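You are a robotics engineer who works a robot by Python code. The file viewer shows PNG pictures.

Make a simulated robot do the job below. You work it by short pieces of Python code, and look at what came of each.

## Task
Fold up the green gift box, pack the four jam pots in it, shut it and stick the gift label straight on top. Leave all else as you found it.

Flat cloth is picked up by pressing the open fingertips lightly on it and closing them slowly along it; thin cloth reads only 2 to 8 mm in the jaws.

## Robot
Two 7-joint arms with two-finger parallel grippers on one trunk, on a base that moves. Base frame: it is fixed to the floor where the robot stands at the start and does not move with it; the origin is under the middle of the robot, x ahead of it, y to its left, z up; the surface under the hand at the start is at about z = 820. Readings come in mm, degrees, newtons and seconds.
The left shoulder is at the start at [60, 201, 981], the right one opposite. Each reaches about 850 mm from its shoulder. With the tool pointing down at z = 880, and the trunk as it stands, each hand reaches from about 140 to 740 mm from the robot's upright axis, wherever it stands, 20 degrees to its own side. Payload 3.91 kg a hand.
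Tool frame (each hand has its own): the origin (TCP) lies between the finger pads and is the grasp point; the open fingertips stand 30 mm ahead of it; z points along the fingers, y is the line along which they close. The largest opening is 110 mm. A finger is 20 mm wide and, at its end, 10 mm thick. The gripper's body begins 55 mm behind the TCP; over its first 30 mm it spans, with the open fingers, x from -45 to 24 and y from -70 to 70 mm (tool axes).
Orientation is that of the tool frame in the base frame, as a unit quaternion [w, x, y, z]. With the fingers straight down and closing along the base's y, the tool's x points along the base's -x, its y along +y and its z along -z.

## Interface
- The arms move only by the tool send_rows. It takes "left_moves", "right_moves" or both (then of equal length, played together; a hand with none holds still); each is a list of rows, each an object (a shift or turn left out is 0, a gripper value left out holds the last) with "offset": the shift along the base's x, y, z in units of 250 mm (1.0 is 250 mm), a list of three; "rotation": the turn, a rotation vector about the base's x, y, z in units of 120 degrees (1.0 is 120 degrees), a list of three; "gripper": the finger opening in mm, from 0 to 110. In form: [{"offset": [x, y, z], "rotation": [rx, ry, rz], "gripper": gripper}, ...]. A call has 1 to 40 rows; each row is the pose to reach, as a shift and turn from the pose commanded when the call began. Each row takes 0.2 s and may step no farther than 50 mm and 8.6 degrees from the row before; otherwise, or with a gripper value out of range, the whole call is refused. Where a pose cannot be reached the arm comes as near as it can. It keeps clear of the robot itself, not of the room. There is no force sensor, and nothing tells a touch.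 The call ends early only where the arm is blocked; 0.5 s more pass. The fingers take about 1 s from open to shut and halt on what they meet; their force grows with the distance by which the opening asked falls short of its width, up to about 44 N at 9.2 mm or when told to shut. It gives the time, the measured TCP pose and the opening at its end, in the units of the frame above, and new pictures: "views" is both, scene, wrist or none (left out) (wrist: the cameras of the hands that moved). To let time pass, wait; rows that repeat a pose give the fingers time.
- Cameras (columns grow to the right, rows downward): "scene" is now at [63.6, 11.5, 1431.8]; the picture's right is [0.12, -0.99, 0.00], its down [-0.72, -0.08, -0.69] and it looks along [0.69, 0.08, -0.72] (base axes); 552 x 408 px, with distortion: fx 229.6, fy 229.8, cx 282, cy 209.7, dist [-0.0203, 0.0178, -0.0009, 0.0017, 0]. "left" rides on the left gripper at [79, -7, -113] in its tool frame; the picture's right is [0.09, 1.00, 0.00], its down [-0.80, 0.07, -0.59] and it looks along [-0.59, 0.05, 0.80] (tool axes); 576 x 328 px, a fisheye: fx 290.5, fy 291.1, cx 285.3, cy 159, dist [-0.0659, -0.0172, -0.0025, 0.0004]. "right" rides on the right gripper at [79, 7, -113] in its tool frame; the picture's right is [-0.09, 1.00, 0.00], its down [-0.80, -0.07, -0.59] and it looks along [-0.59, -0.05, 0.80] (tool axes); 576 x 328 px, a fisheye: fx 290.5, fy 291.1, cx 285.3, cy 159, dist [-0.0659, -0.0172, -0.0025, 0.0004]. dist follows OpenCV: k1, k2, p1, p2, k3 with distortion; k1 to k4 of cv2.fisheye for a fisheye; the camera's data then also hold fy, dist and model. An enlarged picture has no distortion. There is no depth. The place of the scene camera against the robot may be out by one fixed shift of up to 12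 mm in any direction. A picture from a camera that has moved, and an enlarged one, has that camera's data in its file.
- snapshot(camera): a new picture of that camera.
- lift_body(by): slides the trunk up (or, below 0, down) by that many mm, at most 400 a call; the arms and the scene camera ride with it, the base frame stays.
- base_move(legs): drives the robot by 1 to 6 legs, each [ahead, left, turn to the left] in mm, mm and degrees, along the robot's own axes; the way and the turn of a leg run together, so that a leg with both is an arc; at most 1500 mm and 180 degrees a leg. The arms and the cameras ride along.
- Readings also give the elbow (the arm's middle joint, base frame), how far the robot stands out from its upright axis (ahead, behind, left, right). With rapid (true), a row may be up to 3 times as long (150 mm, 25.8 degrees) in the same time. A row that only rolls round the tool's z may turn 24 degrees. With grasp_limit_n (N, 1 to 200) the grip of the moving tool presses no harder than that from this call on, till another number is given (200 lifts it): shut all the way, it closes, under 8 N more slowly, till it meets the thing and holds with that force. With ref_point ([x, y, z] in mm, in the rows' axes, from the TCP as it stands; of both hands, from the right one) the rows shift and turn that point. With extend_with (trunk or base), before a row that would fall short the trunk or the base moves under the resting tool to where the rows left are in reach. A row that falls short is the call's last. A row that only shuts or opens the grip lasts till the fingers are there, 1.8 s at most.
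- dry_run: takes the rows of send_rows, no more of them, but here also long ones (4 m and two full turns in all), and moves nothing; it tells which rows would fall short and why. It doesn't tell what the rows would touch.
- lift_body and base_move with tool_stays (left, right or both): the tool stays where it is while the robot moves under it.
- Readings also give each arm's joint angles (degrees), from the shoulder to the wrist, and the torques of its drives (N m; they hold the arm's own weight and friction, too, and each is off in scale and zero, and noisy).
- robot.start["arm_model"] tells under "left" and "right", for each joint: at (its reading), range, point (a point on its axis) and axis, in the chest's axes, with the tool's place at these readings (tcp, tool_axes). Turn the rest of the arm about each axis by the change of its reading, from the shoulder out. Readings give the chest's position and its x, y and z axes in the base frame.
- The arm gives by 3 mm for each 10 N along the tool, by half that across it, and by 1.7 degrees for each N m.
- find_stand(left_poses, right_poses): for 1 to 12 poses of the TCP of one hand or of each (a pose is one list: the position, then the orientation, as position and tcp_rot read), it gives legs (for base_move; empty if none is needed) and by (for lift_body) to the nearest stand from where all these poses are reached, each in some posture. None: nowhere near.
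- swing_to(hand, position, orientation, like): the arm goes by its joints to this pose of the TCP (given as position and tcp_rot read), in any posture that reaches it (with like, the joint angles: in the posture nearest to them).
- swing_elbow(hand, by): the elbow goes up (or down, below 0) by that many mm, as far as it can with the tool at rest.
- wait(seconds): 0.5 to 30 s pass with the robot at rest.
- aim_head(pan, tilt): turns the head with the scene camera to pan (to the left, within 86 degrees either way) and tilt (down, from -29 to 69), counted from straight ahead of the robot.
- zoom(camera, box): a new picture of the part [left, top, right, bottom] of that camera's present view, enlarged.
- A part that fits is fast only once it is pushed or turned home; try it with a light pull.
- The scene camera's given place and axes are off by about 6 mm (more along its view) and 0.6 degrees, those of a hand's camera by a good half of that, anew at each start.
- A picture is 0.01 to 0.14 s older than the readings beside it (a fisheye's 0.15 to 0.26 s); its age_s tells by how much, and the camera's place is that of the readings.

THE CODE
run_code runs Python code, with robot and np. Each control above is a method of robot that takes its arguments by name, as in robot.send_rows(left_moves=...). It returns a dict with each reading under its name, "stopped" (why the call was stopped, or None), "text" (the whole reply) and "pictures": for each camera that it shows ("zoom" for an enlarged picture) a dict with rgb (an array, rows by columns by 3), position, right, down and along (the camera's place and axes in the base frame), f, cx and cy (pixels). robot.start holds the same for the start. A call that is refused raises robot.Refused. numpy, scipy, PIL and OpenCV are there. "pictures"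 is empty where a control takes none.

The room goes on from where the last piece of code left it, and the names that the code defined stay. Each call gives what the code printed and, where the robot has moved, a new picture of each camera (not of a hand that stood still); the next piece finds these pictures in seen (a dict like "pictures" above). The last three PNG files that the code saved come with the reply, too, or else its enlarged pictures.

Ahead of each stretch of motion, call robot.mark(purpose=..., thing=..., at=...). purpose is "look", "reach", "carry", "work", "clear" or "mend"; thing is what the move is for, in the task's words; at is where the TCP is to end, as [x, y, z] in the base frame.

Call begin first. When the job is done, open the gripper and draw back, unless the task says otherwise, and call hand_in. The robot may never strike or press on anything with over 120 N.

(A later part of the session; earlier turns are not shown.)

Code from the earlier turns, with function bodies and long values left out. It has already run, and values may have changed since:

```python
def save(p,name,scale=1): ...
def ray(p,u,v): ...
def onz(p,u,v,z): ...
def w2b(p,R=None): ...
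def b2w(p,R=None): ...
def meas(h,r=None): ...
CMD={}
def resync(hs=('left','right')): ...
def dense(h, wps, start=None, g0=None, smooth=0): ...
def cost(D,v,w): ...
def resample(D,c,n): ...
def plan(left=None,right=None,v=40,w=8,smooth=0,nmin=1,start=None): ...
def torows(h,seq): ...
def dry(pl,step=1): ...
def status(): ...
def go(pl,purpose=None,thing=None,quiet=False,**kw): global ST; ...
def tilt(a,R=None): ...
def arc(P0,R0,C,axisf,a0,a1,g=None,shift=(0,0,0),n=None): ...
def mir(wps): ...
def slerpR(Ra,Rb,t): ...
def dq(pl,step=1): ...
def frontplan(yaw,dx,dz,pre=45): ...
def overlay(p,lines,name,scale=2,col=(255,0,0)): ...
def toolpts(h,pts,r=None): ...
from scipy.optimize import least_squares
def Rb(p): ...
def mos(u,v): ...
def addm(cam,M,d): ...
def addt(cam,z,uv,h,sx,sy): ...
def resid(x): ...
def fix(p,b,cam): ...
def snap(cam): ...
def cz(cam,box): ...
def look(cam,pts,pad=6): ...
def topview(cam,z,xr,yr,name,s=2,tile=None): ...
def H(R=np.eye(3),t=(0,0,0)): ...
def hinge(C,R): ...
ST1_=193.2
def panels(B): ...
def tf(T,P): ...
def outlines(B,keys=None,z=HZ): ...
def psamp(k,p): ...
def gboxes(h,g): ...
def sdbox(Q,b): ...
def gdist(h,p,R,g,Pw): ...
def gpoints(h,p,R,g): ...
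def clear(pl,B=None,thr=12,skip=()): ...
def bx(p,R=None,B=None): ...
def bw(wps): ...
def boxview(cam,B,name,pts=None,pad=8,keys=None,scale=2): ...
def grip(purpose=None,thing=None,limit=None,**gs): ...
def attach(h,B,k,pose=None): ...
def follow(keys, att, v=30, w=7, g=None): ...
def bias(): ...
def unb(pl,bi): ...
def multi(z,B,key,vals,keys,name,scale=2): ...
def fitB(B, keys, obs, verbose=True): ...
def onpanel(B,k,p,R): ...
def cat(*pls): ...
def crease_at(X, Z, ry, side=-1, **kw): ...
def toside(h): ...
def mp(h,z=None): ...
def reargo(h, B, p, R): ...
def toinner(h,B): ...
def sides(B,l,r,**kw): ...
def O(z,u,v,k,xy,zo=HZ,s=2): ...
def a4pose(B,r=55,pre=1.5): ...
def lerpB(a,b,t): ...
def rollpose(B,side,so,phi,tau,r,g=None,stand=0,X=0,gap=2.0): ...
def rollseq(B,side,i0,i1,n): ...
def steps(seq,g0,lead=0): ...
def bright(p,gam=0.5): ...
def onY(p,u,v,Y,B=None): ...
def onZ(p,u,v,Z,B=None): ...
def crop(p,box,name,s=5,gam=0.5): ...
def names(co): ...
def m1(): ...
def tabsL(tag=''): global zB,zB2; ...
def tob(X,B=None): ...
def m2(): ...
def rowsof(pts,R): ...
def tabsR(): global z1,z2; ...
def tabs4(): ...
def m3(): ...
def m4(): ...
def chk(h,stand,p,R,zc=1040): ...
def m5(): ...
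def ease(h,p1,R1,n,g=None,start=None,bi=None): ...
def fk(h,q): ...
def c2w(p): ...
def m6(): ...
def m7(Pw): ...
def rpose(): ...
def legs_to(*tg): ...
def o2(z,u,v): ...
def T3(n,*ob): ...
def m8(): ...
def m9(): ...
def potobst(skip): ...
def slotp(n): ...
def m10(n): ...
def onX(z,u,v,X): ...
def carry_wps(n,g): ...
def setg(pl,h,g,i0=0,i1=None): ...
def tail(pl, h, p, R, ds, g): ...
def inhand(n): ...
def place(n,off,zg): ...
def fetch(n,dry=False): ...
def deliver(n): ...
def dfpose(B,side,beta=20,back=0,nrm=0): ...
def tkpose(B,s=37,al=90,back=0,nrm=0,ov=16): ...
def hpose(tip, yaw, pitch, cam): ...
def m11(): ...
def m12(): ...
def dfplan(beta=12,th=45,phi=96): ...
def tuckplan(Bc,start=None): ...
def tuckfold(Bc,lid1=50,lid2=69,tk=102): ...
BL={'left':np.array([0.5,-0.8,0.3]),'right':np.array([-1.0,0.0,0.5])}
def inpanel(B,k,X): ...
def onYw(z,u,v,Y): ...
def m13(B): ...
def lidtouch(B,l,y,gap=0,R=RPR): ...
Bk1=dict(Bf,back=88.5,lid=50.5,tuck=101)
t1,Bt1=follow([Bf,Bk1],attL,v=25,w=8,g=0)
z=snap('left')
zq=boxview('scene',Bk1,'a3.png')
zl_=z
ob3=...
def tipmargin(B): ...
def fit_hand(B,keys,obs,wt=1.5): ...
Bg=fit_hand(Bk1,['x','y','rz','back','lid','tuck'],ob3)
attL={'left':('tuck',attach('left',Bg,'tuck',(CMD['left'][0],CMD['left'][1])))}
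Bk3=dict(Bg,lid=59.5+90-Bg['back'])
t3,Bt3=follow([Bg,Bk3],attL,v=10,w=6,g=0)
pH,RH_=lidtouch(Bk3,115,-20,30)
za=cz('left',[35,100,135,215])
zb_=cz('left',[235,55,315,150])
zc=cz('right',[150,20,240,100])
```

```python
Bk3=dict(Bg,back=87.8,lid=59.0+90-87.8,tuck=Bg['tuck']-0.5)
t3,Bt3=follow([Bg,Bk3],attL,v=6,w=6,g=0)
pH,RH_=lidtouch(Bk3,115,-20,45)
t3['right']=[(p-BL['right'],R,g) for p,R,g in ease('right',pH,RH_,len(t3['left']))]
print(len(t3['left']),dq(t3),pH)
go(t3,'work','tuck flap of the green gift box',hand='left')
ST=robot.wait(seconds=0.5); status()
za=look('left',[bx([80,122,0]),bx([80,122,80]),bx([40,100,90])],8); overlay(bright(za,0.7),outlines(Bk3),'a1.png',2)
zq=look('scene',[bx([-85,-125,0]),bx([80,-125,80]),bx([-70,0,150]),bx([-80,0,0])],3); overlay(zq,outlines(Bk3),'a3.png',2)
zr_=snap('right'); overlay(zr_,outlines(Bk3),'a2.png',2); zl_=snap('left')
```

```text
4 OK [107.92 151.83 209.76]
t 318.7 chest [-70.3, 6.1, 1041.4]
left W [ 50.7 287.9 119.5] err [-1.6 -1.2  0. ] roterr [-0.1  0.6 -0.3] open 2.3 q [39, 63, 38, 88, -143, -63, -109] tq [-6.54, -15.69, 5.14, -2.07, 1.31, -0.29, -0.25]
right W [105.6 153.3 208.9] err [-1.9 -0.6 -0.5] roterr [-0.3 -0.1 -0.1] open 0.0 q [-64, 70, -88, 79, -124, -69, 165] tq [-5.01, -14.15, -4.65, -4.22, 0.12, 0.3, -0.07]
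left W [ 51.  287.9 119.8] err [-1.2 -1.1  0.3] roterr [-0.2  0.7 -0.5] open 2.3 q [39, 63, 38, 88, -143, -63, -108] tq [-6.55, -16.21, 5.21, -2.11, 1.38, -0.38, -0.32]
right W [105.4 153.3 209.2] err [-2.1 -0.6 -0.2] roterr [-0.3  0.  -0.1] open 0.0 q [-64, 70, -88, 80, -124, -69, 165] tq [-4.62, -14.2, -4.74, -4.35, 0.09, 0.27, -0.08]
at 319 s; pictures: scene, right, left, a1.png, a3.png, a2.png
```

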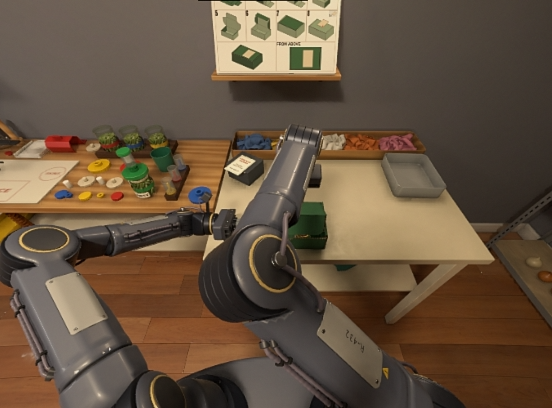

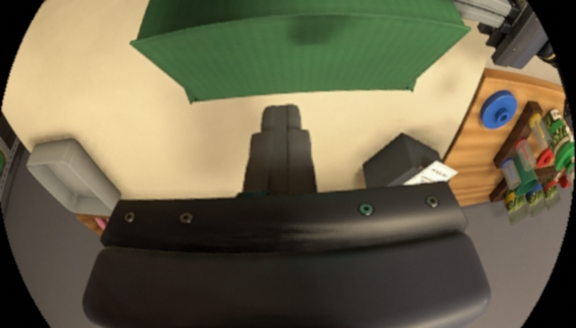

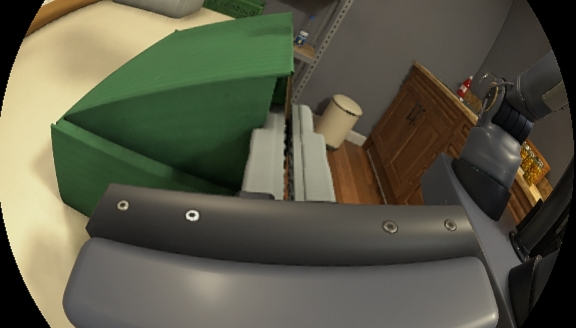

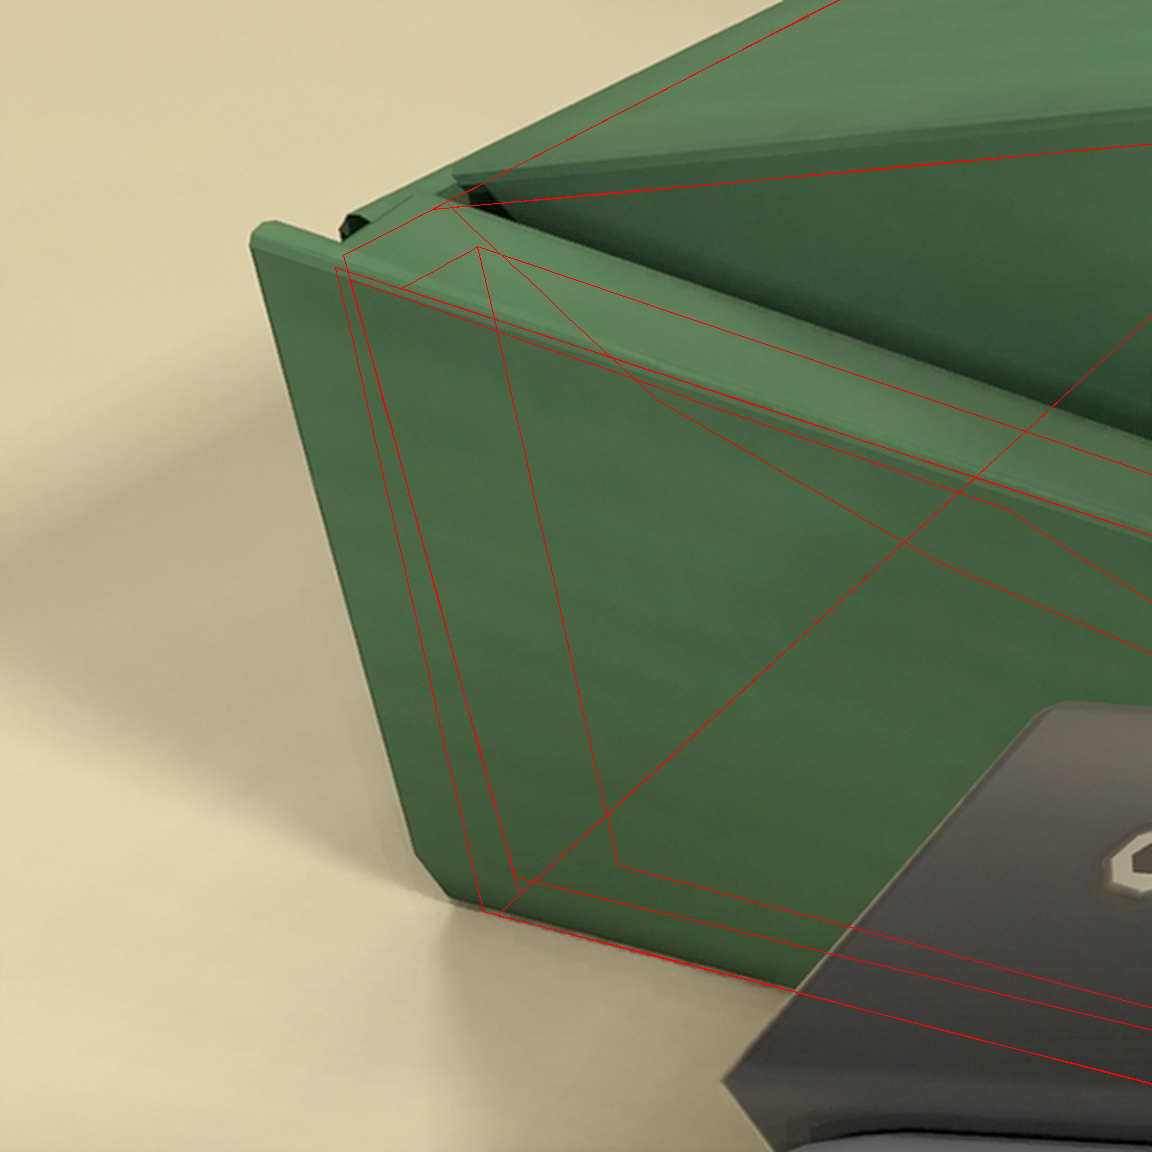

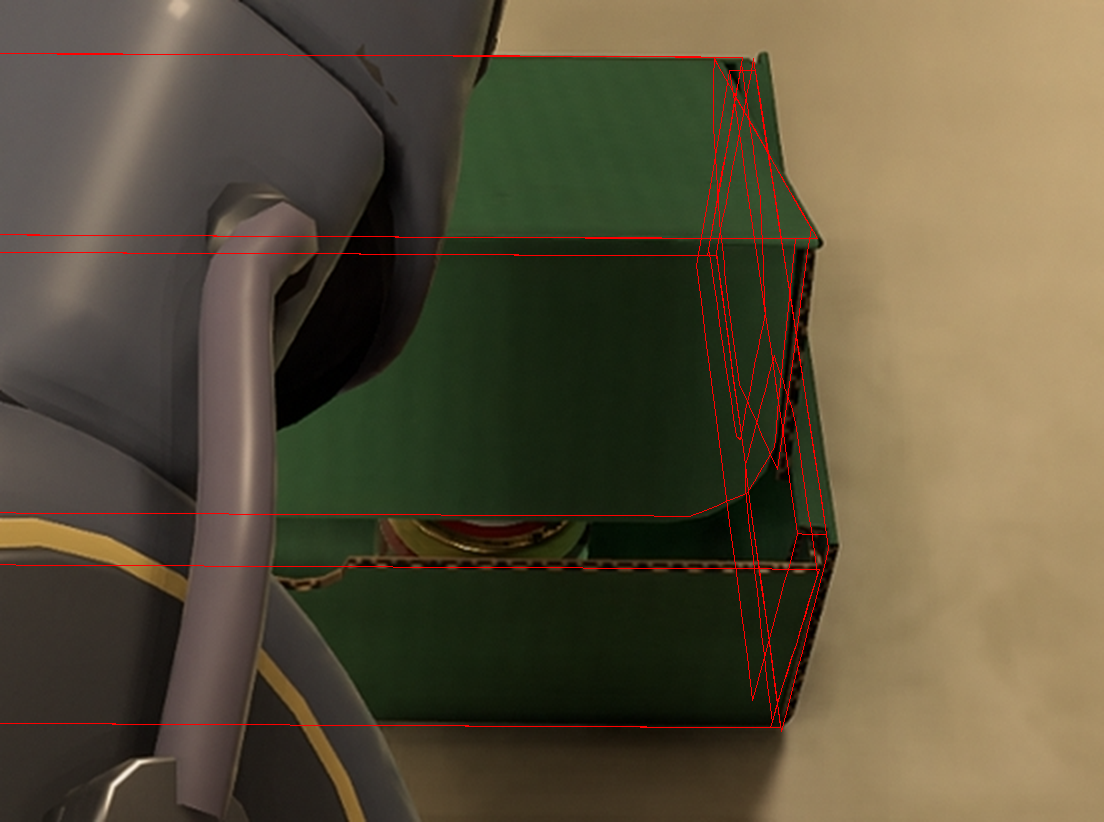

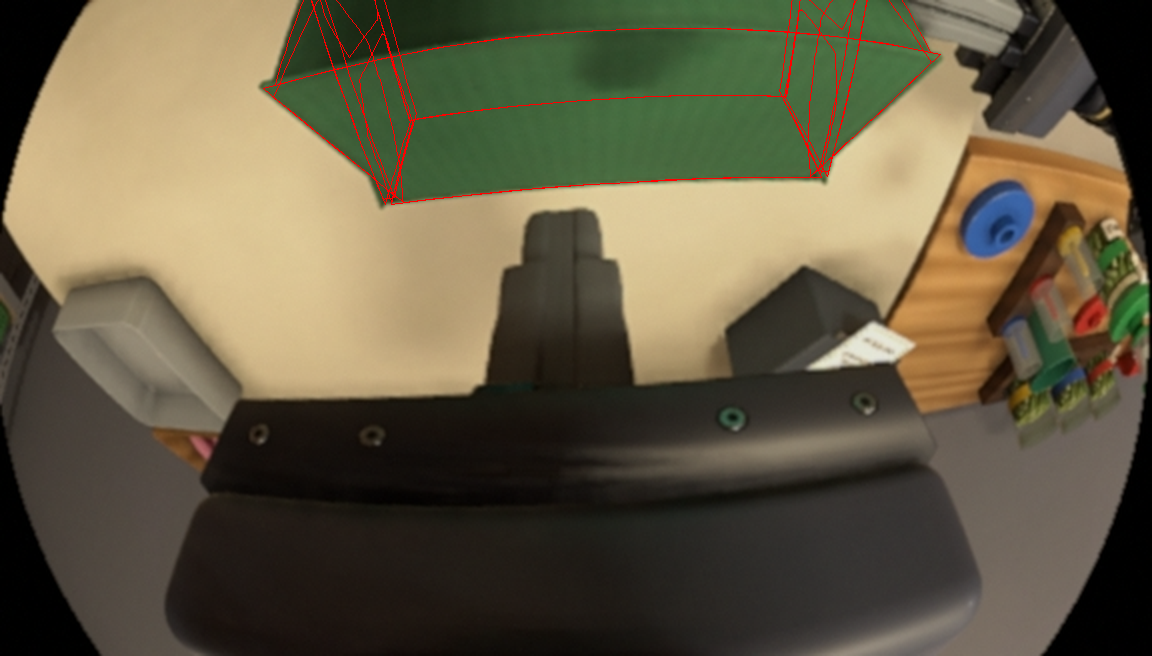

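```python
zq2=look('scene',[bx([-85,-125,70]),bx([-70,-30,100])],3); save(bright(zq2,0.6),'a1.png',2)
Tt=H(meas('left')[1],meas('left')[0])@np.linalg.inv(attach('left',Bg,'tuck',(np.array([56.4,288.9,142.5]),t1['left'][-1][1])))
print('tip outer by hand',np.round(tf(Tt,[362.9,-60,0]),1),'inner',np.round(tf(Tt,[362.9,-60,2.5]),1))
print('wall inner top',np.round(b2w(onz(zq,650/2,561/2,820+76.9)),1),'tip ray',[np.round(b2w(onz(zq,600/2,517/2,820+h)),1).tolist() for h in (84,86,88)])
print(np.round(np.array(zq['position'])),np.round(b2w(np.array(zq['position']))))
```

```text
tip outer by hand [ 36.2 110.8  86.3] inner [ 38.5 110.8  85.4]
wall inner top [32.9 94.3 76.9] tip ray [[39.6, 105.5, 84.0], [38.2, 105.8, 86.0], [36.8, 106.1, 88.0]]
[  10.   14. 1487.] [-377.  195.  667.]
at 319 s; pictures: a1.png
```

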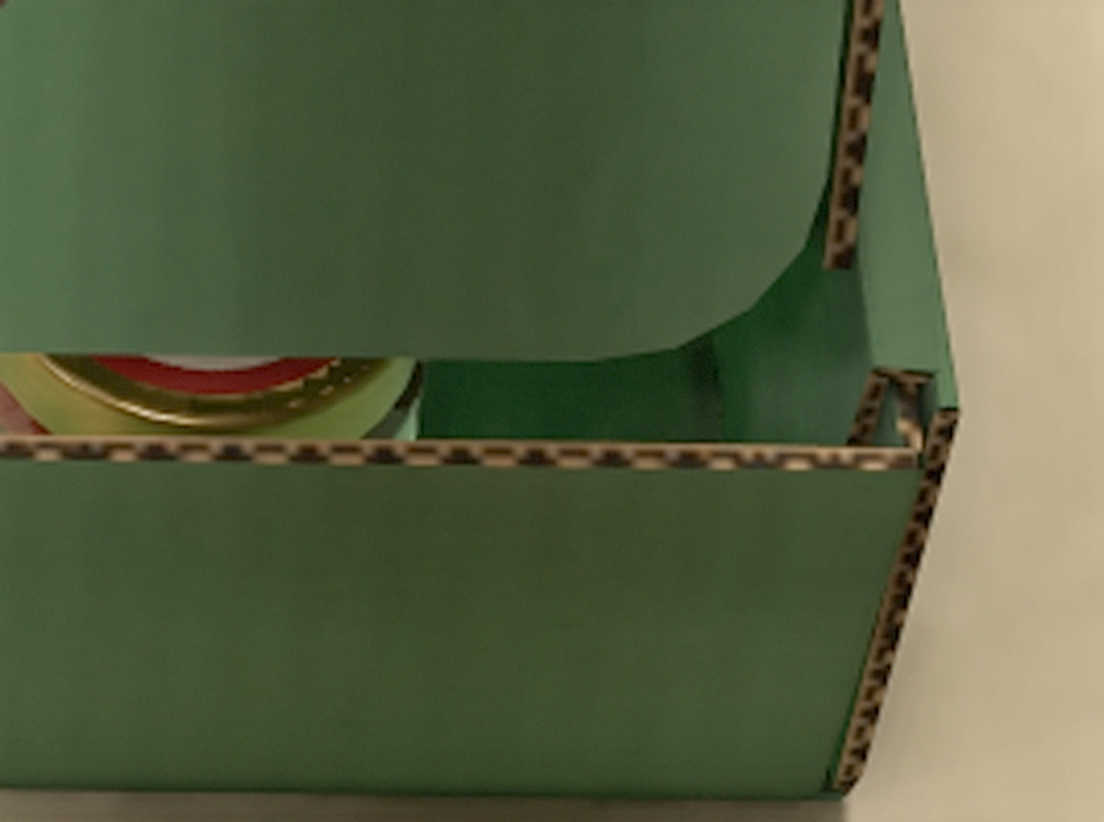

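```python
ob4=[O(zq,822,563,'front',(-148.4,-114.9)),O(zq,780,724,'front',(-73.8,-114.9),0),O(zq,822,244,'lid',(292.9,-107.5),1.25),O(zq,762,54,'soR',(75,-ST1_),1.25),
     O(za,262,222,'soL',(76.3,ST1_),1.25),O(za,452,900,'base',(76.3,117.4),0),O(za,470,195,'lid',(148.4,107.5),1.25),O(zr_,262,86,'lid',(292.9,-107.5),1.25),O(zr_,938,54,'lid',(292.9,107.5),1.25)]
Bh=fit_hand(Bk3,['x','y','rz','back','lid','tuck'],ob4); print('margin',tipmargin(Bh))
attL={'left':('tuck',attach('left',Bh,'tuck',(CMD['left'][0],CMD['left'][1])))}
Bk4=dict(Bh,back=Bh['back']-0.5,lid=69+90-Bh['back']+0.5)
t4,Bt4=follow([Bh,Bk4],attL,v=6,w=6,g=0)
BL['right']=np.array([-1.5,-0.6,-0.2])
pT,RH_=lidtouch(Bk4,112,-20,3)
t4['right']=[(p-BL['right'],R,g) for p,R,g in ease('right',pT,RH_,len(t4['left']))]
print(len(t4['left']),dq(t4),pT); clear(t4,lambda i:Bt4[i],thr=8,skip=('tuck',))
```

```text
{'x': 113.9, 'y': 170.4, 'rz': -0.2, 'back': 90.8, 'lid': 58.1, 'tuck': 100.2} res [0.4 1.3 0.5 0.5 1.2 0.8 0.7 1.1 0.6] [-0.7  0.  -0.6]
margin [(np.float64(0.8), np.float64(62.6)), (np.float64(0.8), np.float64(62.6))]
5 OK [ 77.25 150.59 154.46]
clear(5 rows): left-f--dfL -1.3@0; left-f--feL 7.0@4; left-f+-soL 6.0@4; left-f--soL 3.6@4; left-f+-ssL 5.9@4; left-f--ssL 3.6@4; left-f+-siL 6.6@4; left-f--siL 4.8@4; right-f+-lid 4.0@4; right-f--lid 4.0@4
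at 319 s; pictures: scene
```

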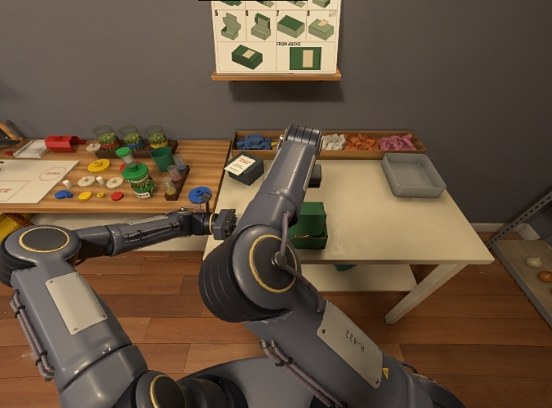

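```python
go({h:s[:3] for h,s in t4.items()},'work','tuck flap of the green gift box',hand='left')
e_=meas('left')[0]-CMD['left'][0]
if e_[2]<2.5:
    go({h:s[3:] for h,s in t4.items()},'work','tuck flap of the green gift box',hand='left')
zq2=look('scene',[bx([-85,-125,50]),bx([-50,-20,130])],3); save(bright(zq2,0.6),'a1.png',2)
```

```text
t 320.1 chest [-70.6, 6.1, 1041.5]
left W [ 48.  288.1 107.2] err [-0.8 -0.9  2.2] roterr [-0.1  0.4 -0.6] open 2.3 q [40, 65, 39, 88, -144, -62, -116] tq [-6.31, -15.3, 4.65, -2.09, 1.18, -0.25, -0.29]
right W [ 88.5 150.9 176.1] err [-0.8 -1.2  1.4] roterr [-0.2 -0.1  0.1] open 0.0 q [-67, 72, -86, 87, -122, -64, 162] tq [-4.04, -13.08, -4.39, -4.22, 0.06, 0.27, -0.02]
t 321.0 chest [-70.5, 6.1, 1041.8]
left W [ 46.1 288.7  94.5] err [-1.3 -0.3 -0.6] roterr [-0.1  0.4 -0.2] open 2.3 q [39, 66, 36, 88, -142, -63, -122] tq [-6.2, -16.37, 5.03, -1.34, 1.27, -0.25, -0.22]
right W [ 77.5 148.7 153.9] err [-1.3 -2.5 -0.8] roterr [-0.2  0.  -0.2] open 0.0 q [-68, 73, -85, 91, -120, -60, 160] tq [-4.89, -14.0, -4.9, -4.24, -0.01, 0.22, 0.01]
at 321 s; pictures: scene, right, left, a1.png
```

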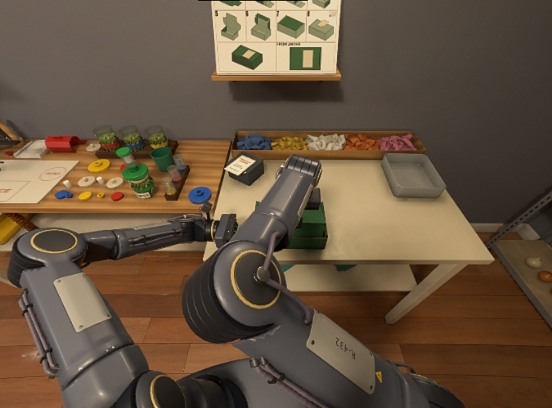

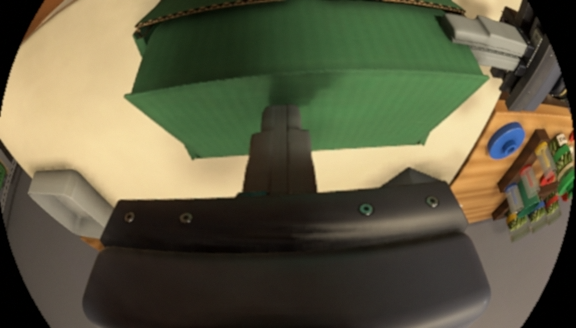

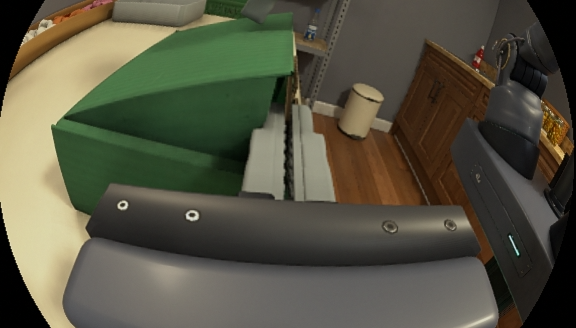

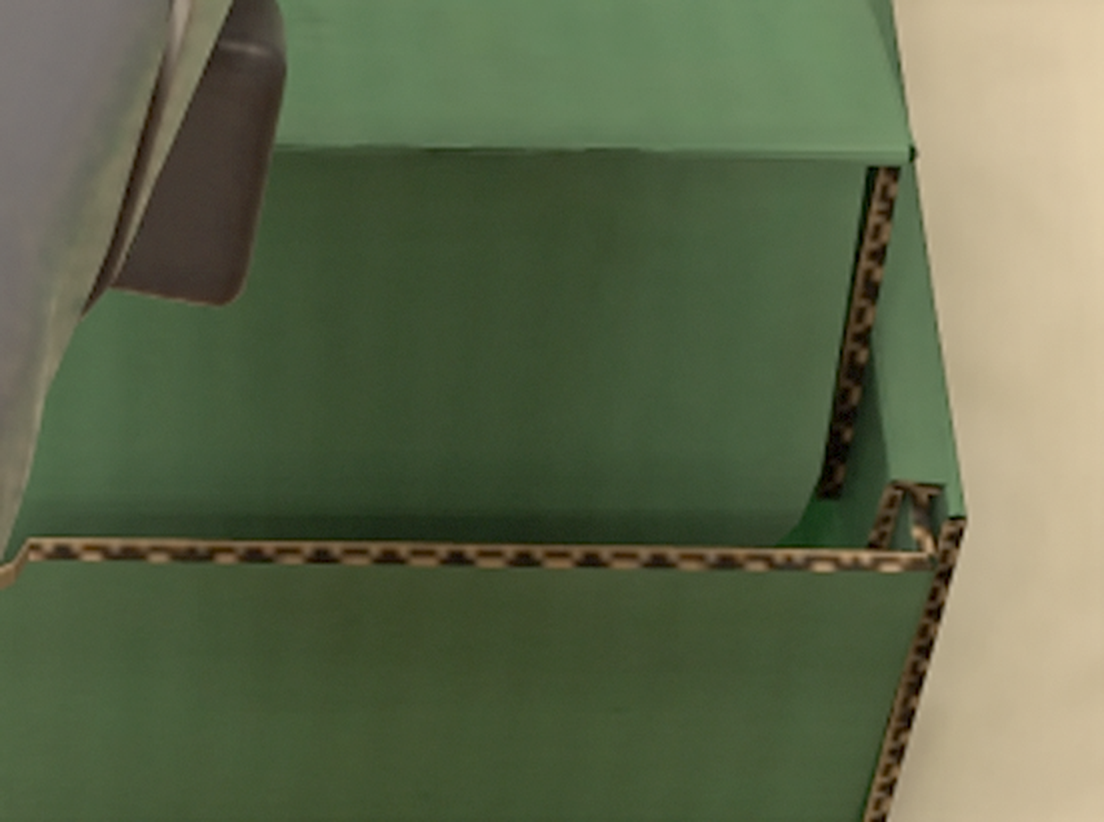

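```python
pL,RLc=CMD['left']; nout=-panels(Bk4)['tuck'][0][:3,2]
Lrows=[(pL+nout*d,RLc,8.5) for d in (0.8,2.2,3.5)]+[(pL+nout*3.5+[0,dy,dz],RLc,8.5) for dy,dz in ((0,0),(10,0),(28,1),(48,4),(62,8),(68,10))]
Bs_=[dict(Bk4,tuck=96,back=Bh['back'],lid=a+90-Bh['back']) for a in (69,69,69,69,69,69,71,75,79.5,84,87.5,89.7,90.7)]
BL['right']=np.array([-1.3,-2.0,-0.5])
Rrows=[CMD['right']+(0,)]*6+[(lambda pr:(pr[0]-BL['right'],pr[1],0))(lidtouch(b,112,-20,0)) for b in Bs_[6:]]
Lrows+=[Lrows[-1]]*(len(Rrows)-len(Lrows))
pl={'left':Lrows,'right':Rrows}; print(dq(pl),np.round(Rrows[-1][0],1))
go({h:s[:6] for h,s in pl.items()},'clear','tuck flap of the green gift box',hand='left')
if ST['left_opening']>6 and meas('left')[0][1]>310:
    go({h:s[6:] for h,s in pl.items()},'work','lid of the green gift box',hand='right')
    ST=robot.wait(seconds=0.5); status()
    zl_=snap('left'); save(bright(zl_,0.8),'a1.png',2); zr_=snap('right'); save(zr_,'a2.png',2)
```

```text
OK [ 66.6 152.6 107.8]
t 322.8 chest [-70.4, 6.2, 1041.8]
left W [ 43.7 316.2  96.3] err [-0.2 -0.9 -0.5] roterr [-0.1  0.  -0.1] open 8.5 q [42, 64, 35, 87, -143, -66, -122] tq [-6.1, -15.91, 4.59, -1.32, 1.1, -0.68, 0.01]
right W [ 77.9 151.5 155.7] err [-0.9  0.3  1. ] roterr [-0.2  0.  -0.1] open 0.0 q [-68, 73, -85, 91, -120, -61, 160] tq [-4.09, -13.6, -4.6, -4.46, 0.12, 0.26, -0.06]
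t 324.6 chest [-72.0, 5.8, 1040.6]
left W [ 42.9 355.2  99.7] err [-1.  -1.8 -6.1] roterr [ 1.  0. -0.] open 9.0 q [44, 62, 34, 84, -145, -72, -121] tq [-5.54, -21.36, 7.97, -2.43, 4.54, -2.47, 0.12]
right W [ 68.2 153.5 129.8] err [ 1.6  0.8 22. ] roterr [ 0.5 -1.5 -0. ] open 0.0 q [-69, 74, -82, 95, -116, -55, 158] tq [4.94, 1.04, 7.6, 6.97, -1.79, -2.58, -0.1]
left W [ 42.8 355.1 100. ] err [-1.1 -1.9 -5.8] roterr [ 1.   0.2 -0. ] open 8.9 q [44, 62, 34, 84, -145, -72, -120] tq [-5.28, -21.78, 7.96, -2.37, 4.68, -2.34, 0.1]
right W [ 69.1 154.1 129.3] err [ 2.4  1.4 21.5] roterr [ 0.5 -1.4 -0. ] open 0.0 q [-69, 74, -82, 95, -116, -55, 158] tq [4.72, 0.68, 7.1, 6.76, -1.7, -2.44, -0.1]
at 325 s; pictures: scene, right, left, a1.png, a2.png
```

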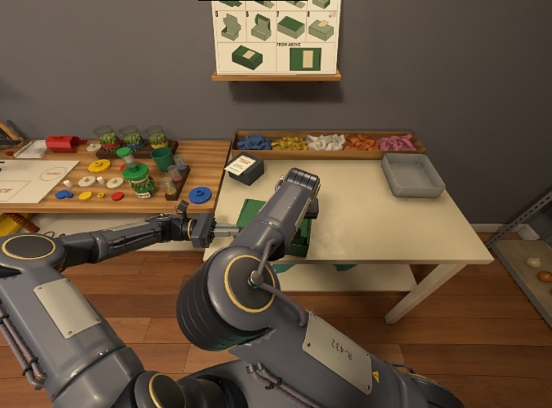

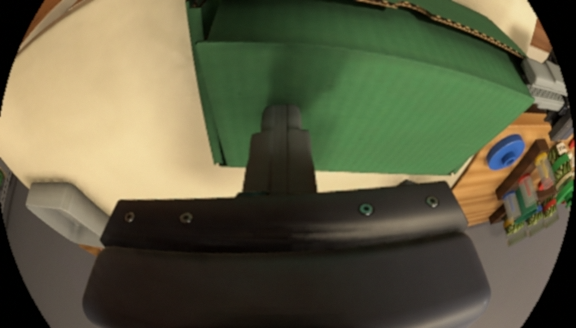

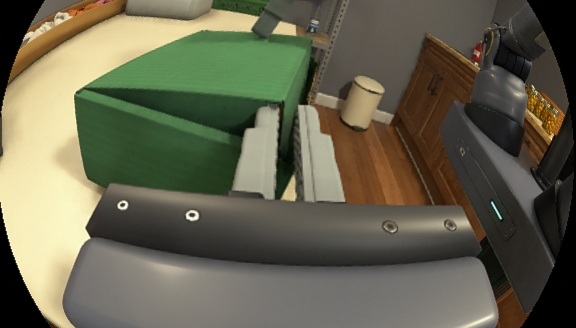

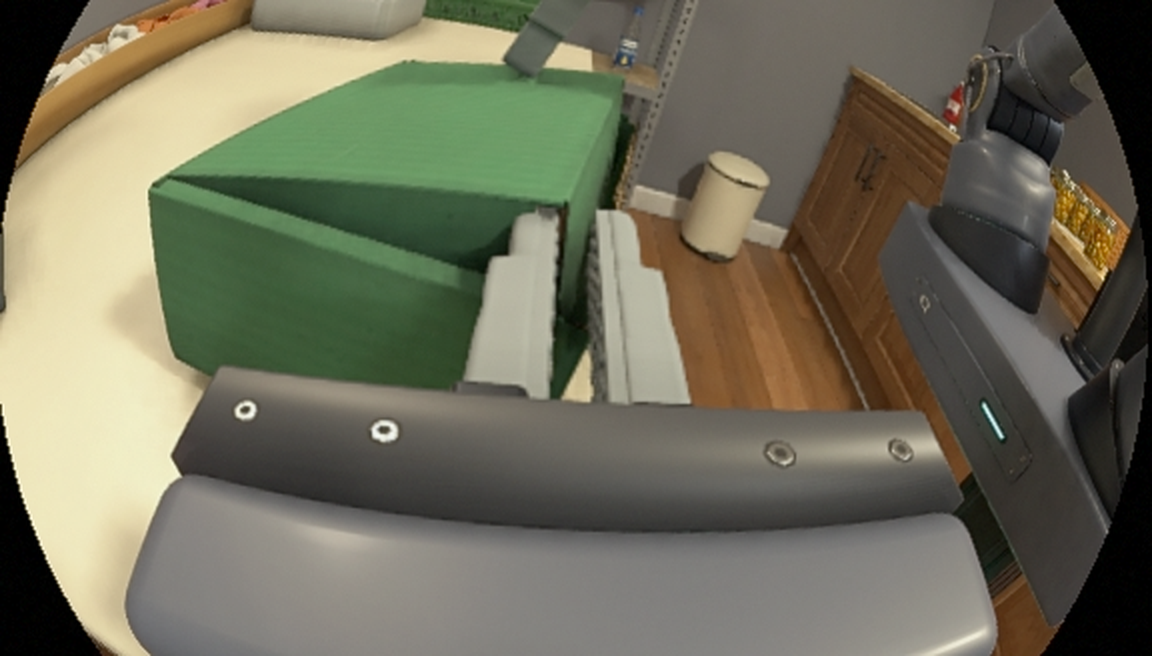

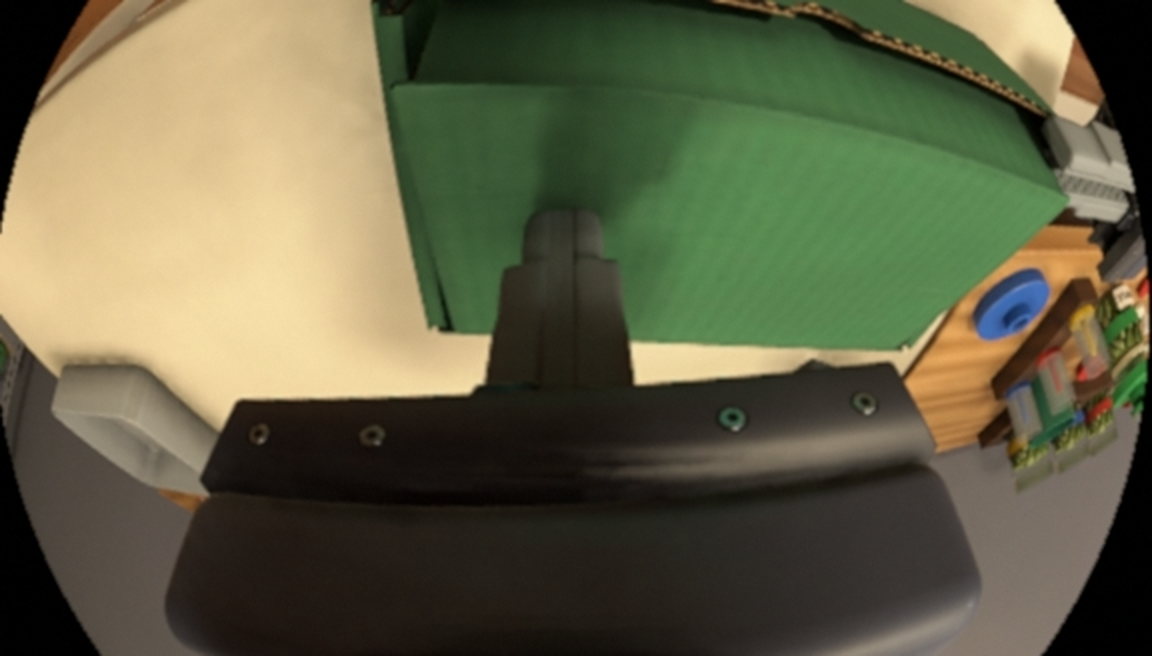

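```python
pr,Rr=CMD['right']
pl={'right':[(pr+[1,0.5,10],Rr,0),(pr+[2,1,18],Rr,0),(pr+[2.3,1.3,21.5],Rr,0)]}
go(pl,'mend','lid of the green gift box')
ST=robot.wait(seconds=0.5); status()
zl_=snap('left'); save(bright(zl_,0.8),'a1.png',2); zr_=snap('right'); save(zr_,'a2.png',2)
zb_=cz('left',[240,75,320,185]); save(bright(zb_,0.7),'a3.png',2)
```

```text
t 325.9 chest [-69.8, 4.1, 1041.0]
left W [ 43.3 356.8 105.2] err [-0.6 -0.3 -0.6] roterr [ 0.6 -0.  -0.1] open 8.5 q [44, 61, 34, 84, -144, -72, -121] tq [-4.58, -17.59, 5.61, -1.95, 2.69, -1.27, 0.09]
right W [ 68.3 152.9 132.1] err [-0.6 -1.1  2.8] roterr [ 0.1 -0.1 -0.1] open 0.0 q [-69, 74, -82, 94, -118, -57, 159] tq [-2.22, -11.67, -4.18, -2.33, -0.4, 0.28, -0.07]
left W [ 43.2 356.9 105.4] err [-0.7 -0.2 -0.4] roterr [ 0.3  0.1 -0.2] open 8.5 q [44, 61, 34, 84, -144, -72, -121] tq [-4.9, -17.48, 5.48, -2.14, 2.55, -1.2, 0.04]
right W [ 68.3 152.6 132.1] err [-0.6 -1.4  2.8] roterr [-0.  -0.1 -0.1] open 0.0 q [-69, 74, -83, 94, -118, -57, 159] tq [-2.91, -11.83, -4.32, -2.13, -0.4, 0.16, -0.12]
at 326 s; pictures: scene, left, a1.png, a2.png, a3.png
```

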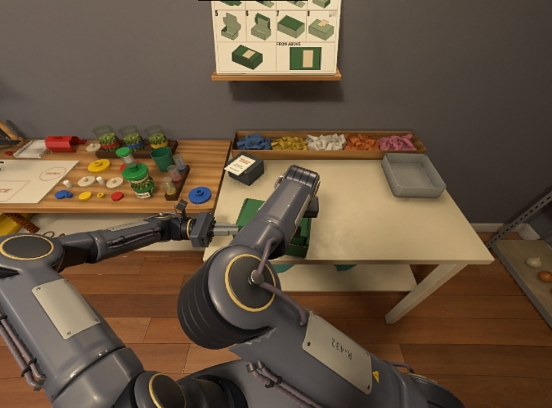

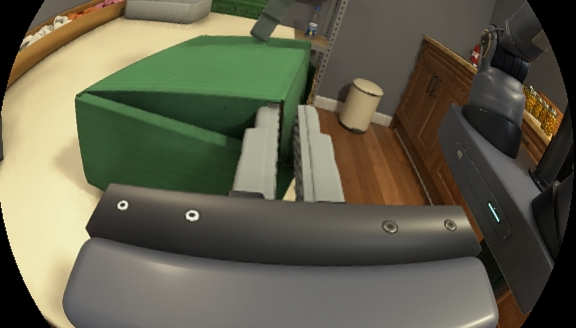

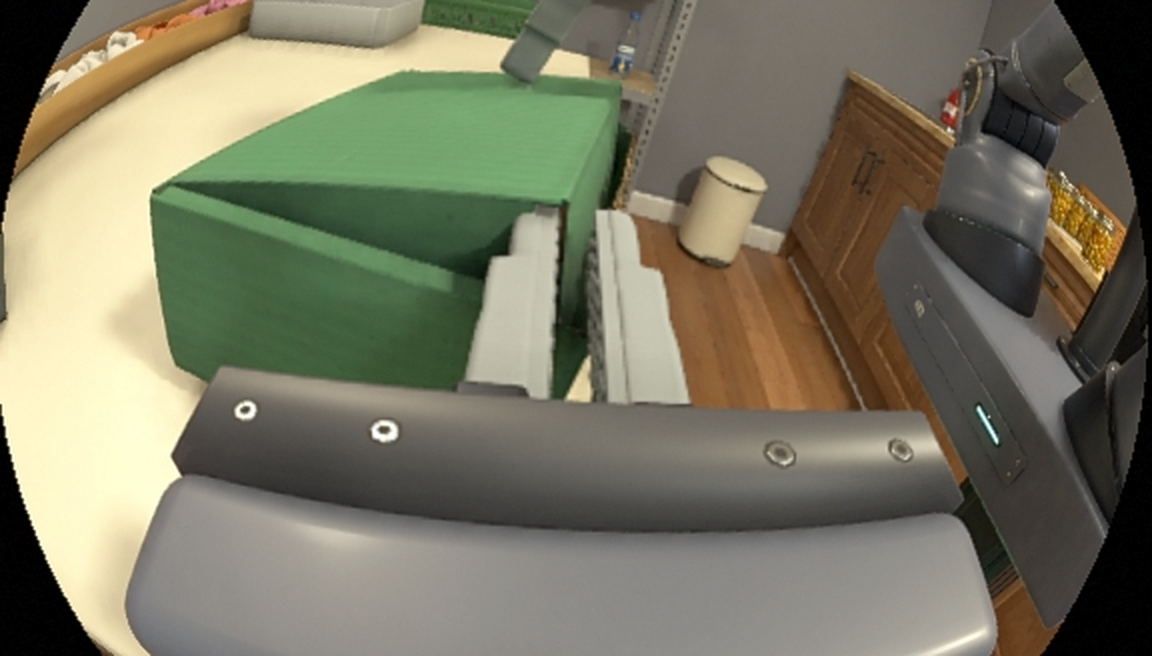

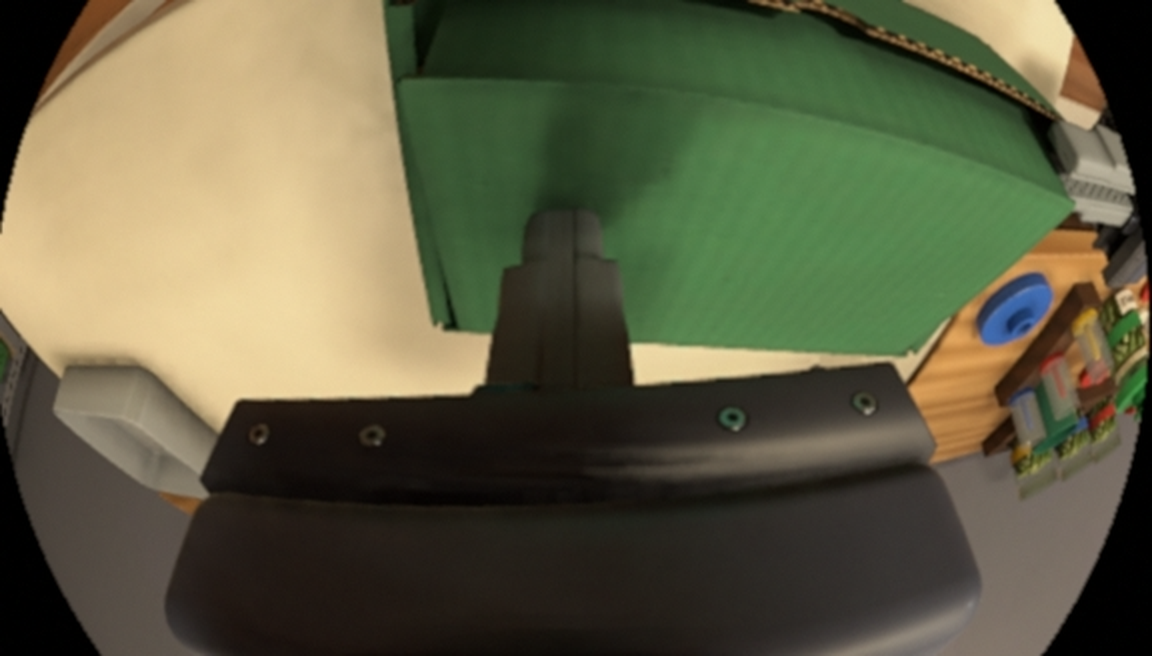

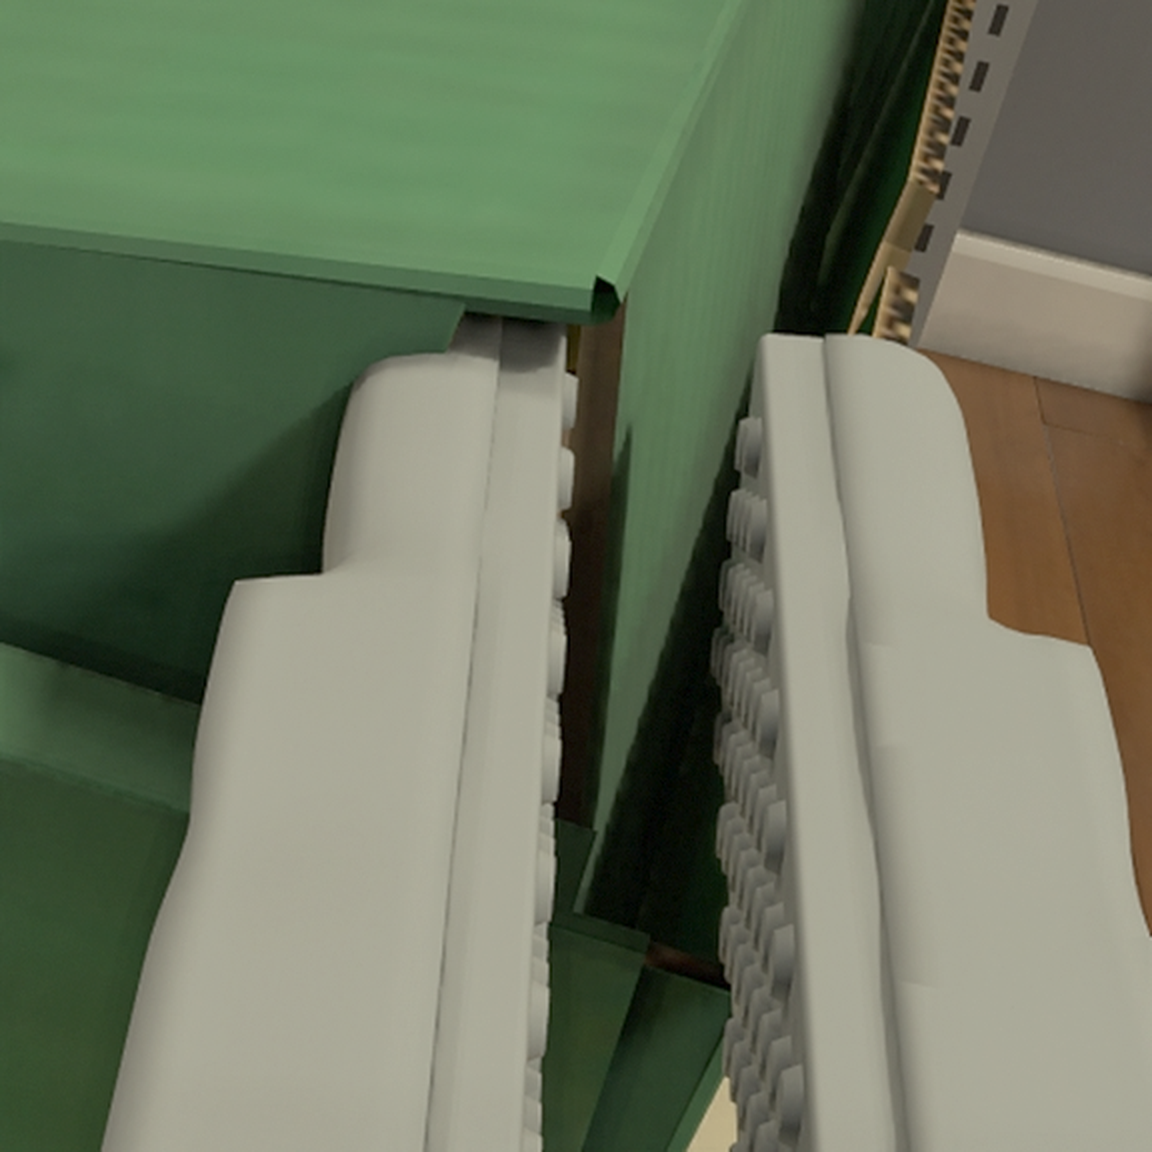

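```python
pL,RLc=CMD['left']
pl={'left':[(pL+np.array(d,float),RLc,8.5) for d in ((0,0.5,-3.5),(0,3,-6),(0,12,-6),(0,28,-3),(0,40,2))]}
go(pl,'mend','lid of the green gift box',hand='left')
ST=robot.wait(seconds=0.5); status()
zl_=snap('left'); save(bright(zl_,0.8),'a1.png',2); zr_=snap('right'); save(zr_,'a2.png',2)
zq=cz('scene',[225,185,330,270]); save(zq,'a3.png',2)
```

```text
t 327.9 chest [-71.2, 5.3, 1042.3]
left W [ 45.  395.3 107. ] err [ 1.1 -1.7 -0.8] roterr [ 0.1  0.3 -0.2] open 8.4 q [47, 62, 34, 80, -146, -78, -119] tq [-4.32, -18.77, 4.87, -3.1, 2.23, -1.01, -0.03]
right W [ 69.5 152.7 132.8] err [ 0.6 -1.2  3.5] roterr [ 0.  -0.1 -0.2] open 0.0 q [-69, 74, -82, 94, -118, -57, 159] tq [-1.74, -12.08, -3.6, -1.63, -0.46, 0.15, -0.13]
left W [ 45.1 395.4 107.1] err [ 1.2 -1.6 -0.7] roterr [0.1 0.2 0.1] open 8.4 q [47, 61, 34, 80, -146, -78, -119] tq [-4.51, -18.99, 5.07, -2.59, 2.33, -1.01, -0.07]
right W [ 69.4 152.5 132.6] err [ 0.5 -1.4  3.3] roterr [ 0.  -0.1 -0.2] open 0.0 q [-69, 74, -82, 94, -118, -57, 159] tq [-2.41, -11.41, -3.73, -1.91, -0.49, 0.09, -0.08]
at 328 s; pictures: scene, left, a1.png, a2.png, a3.png
```

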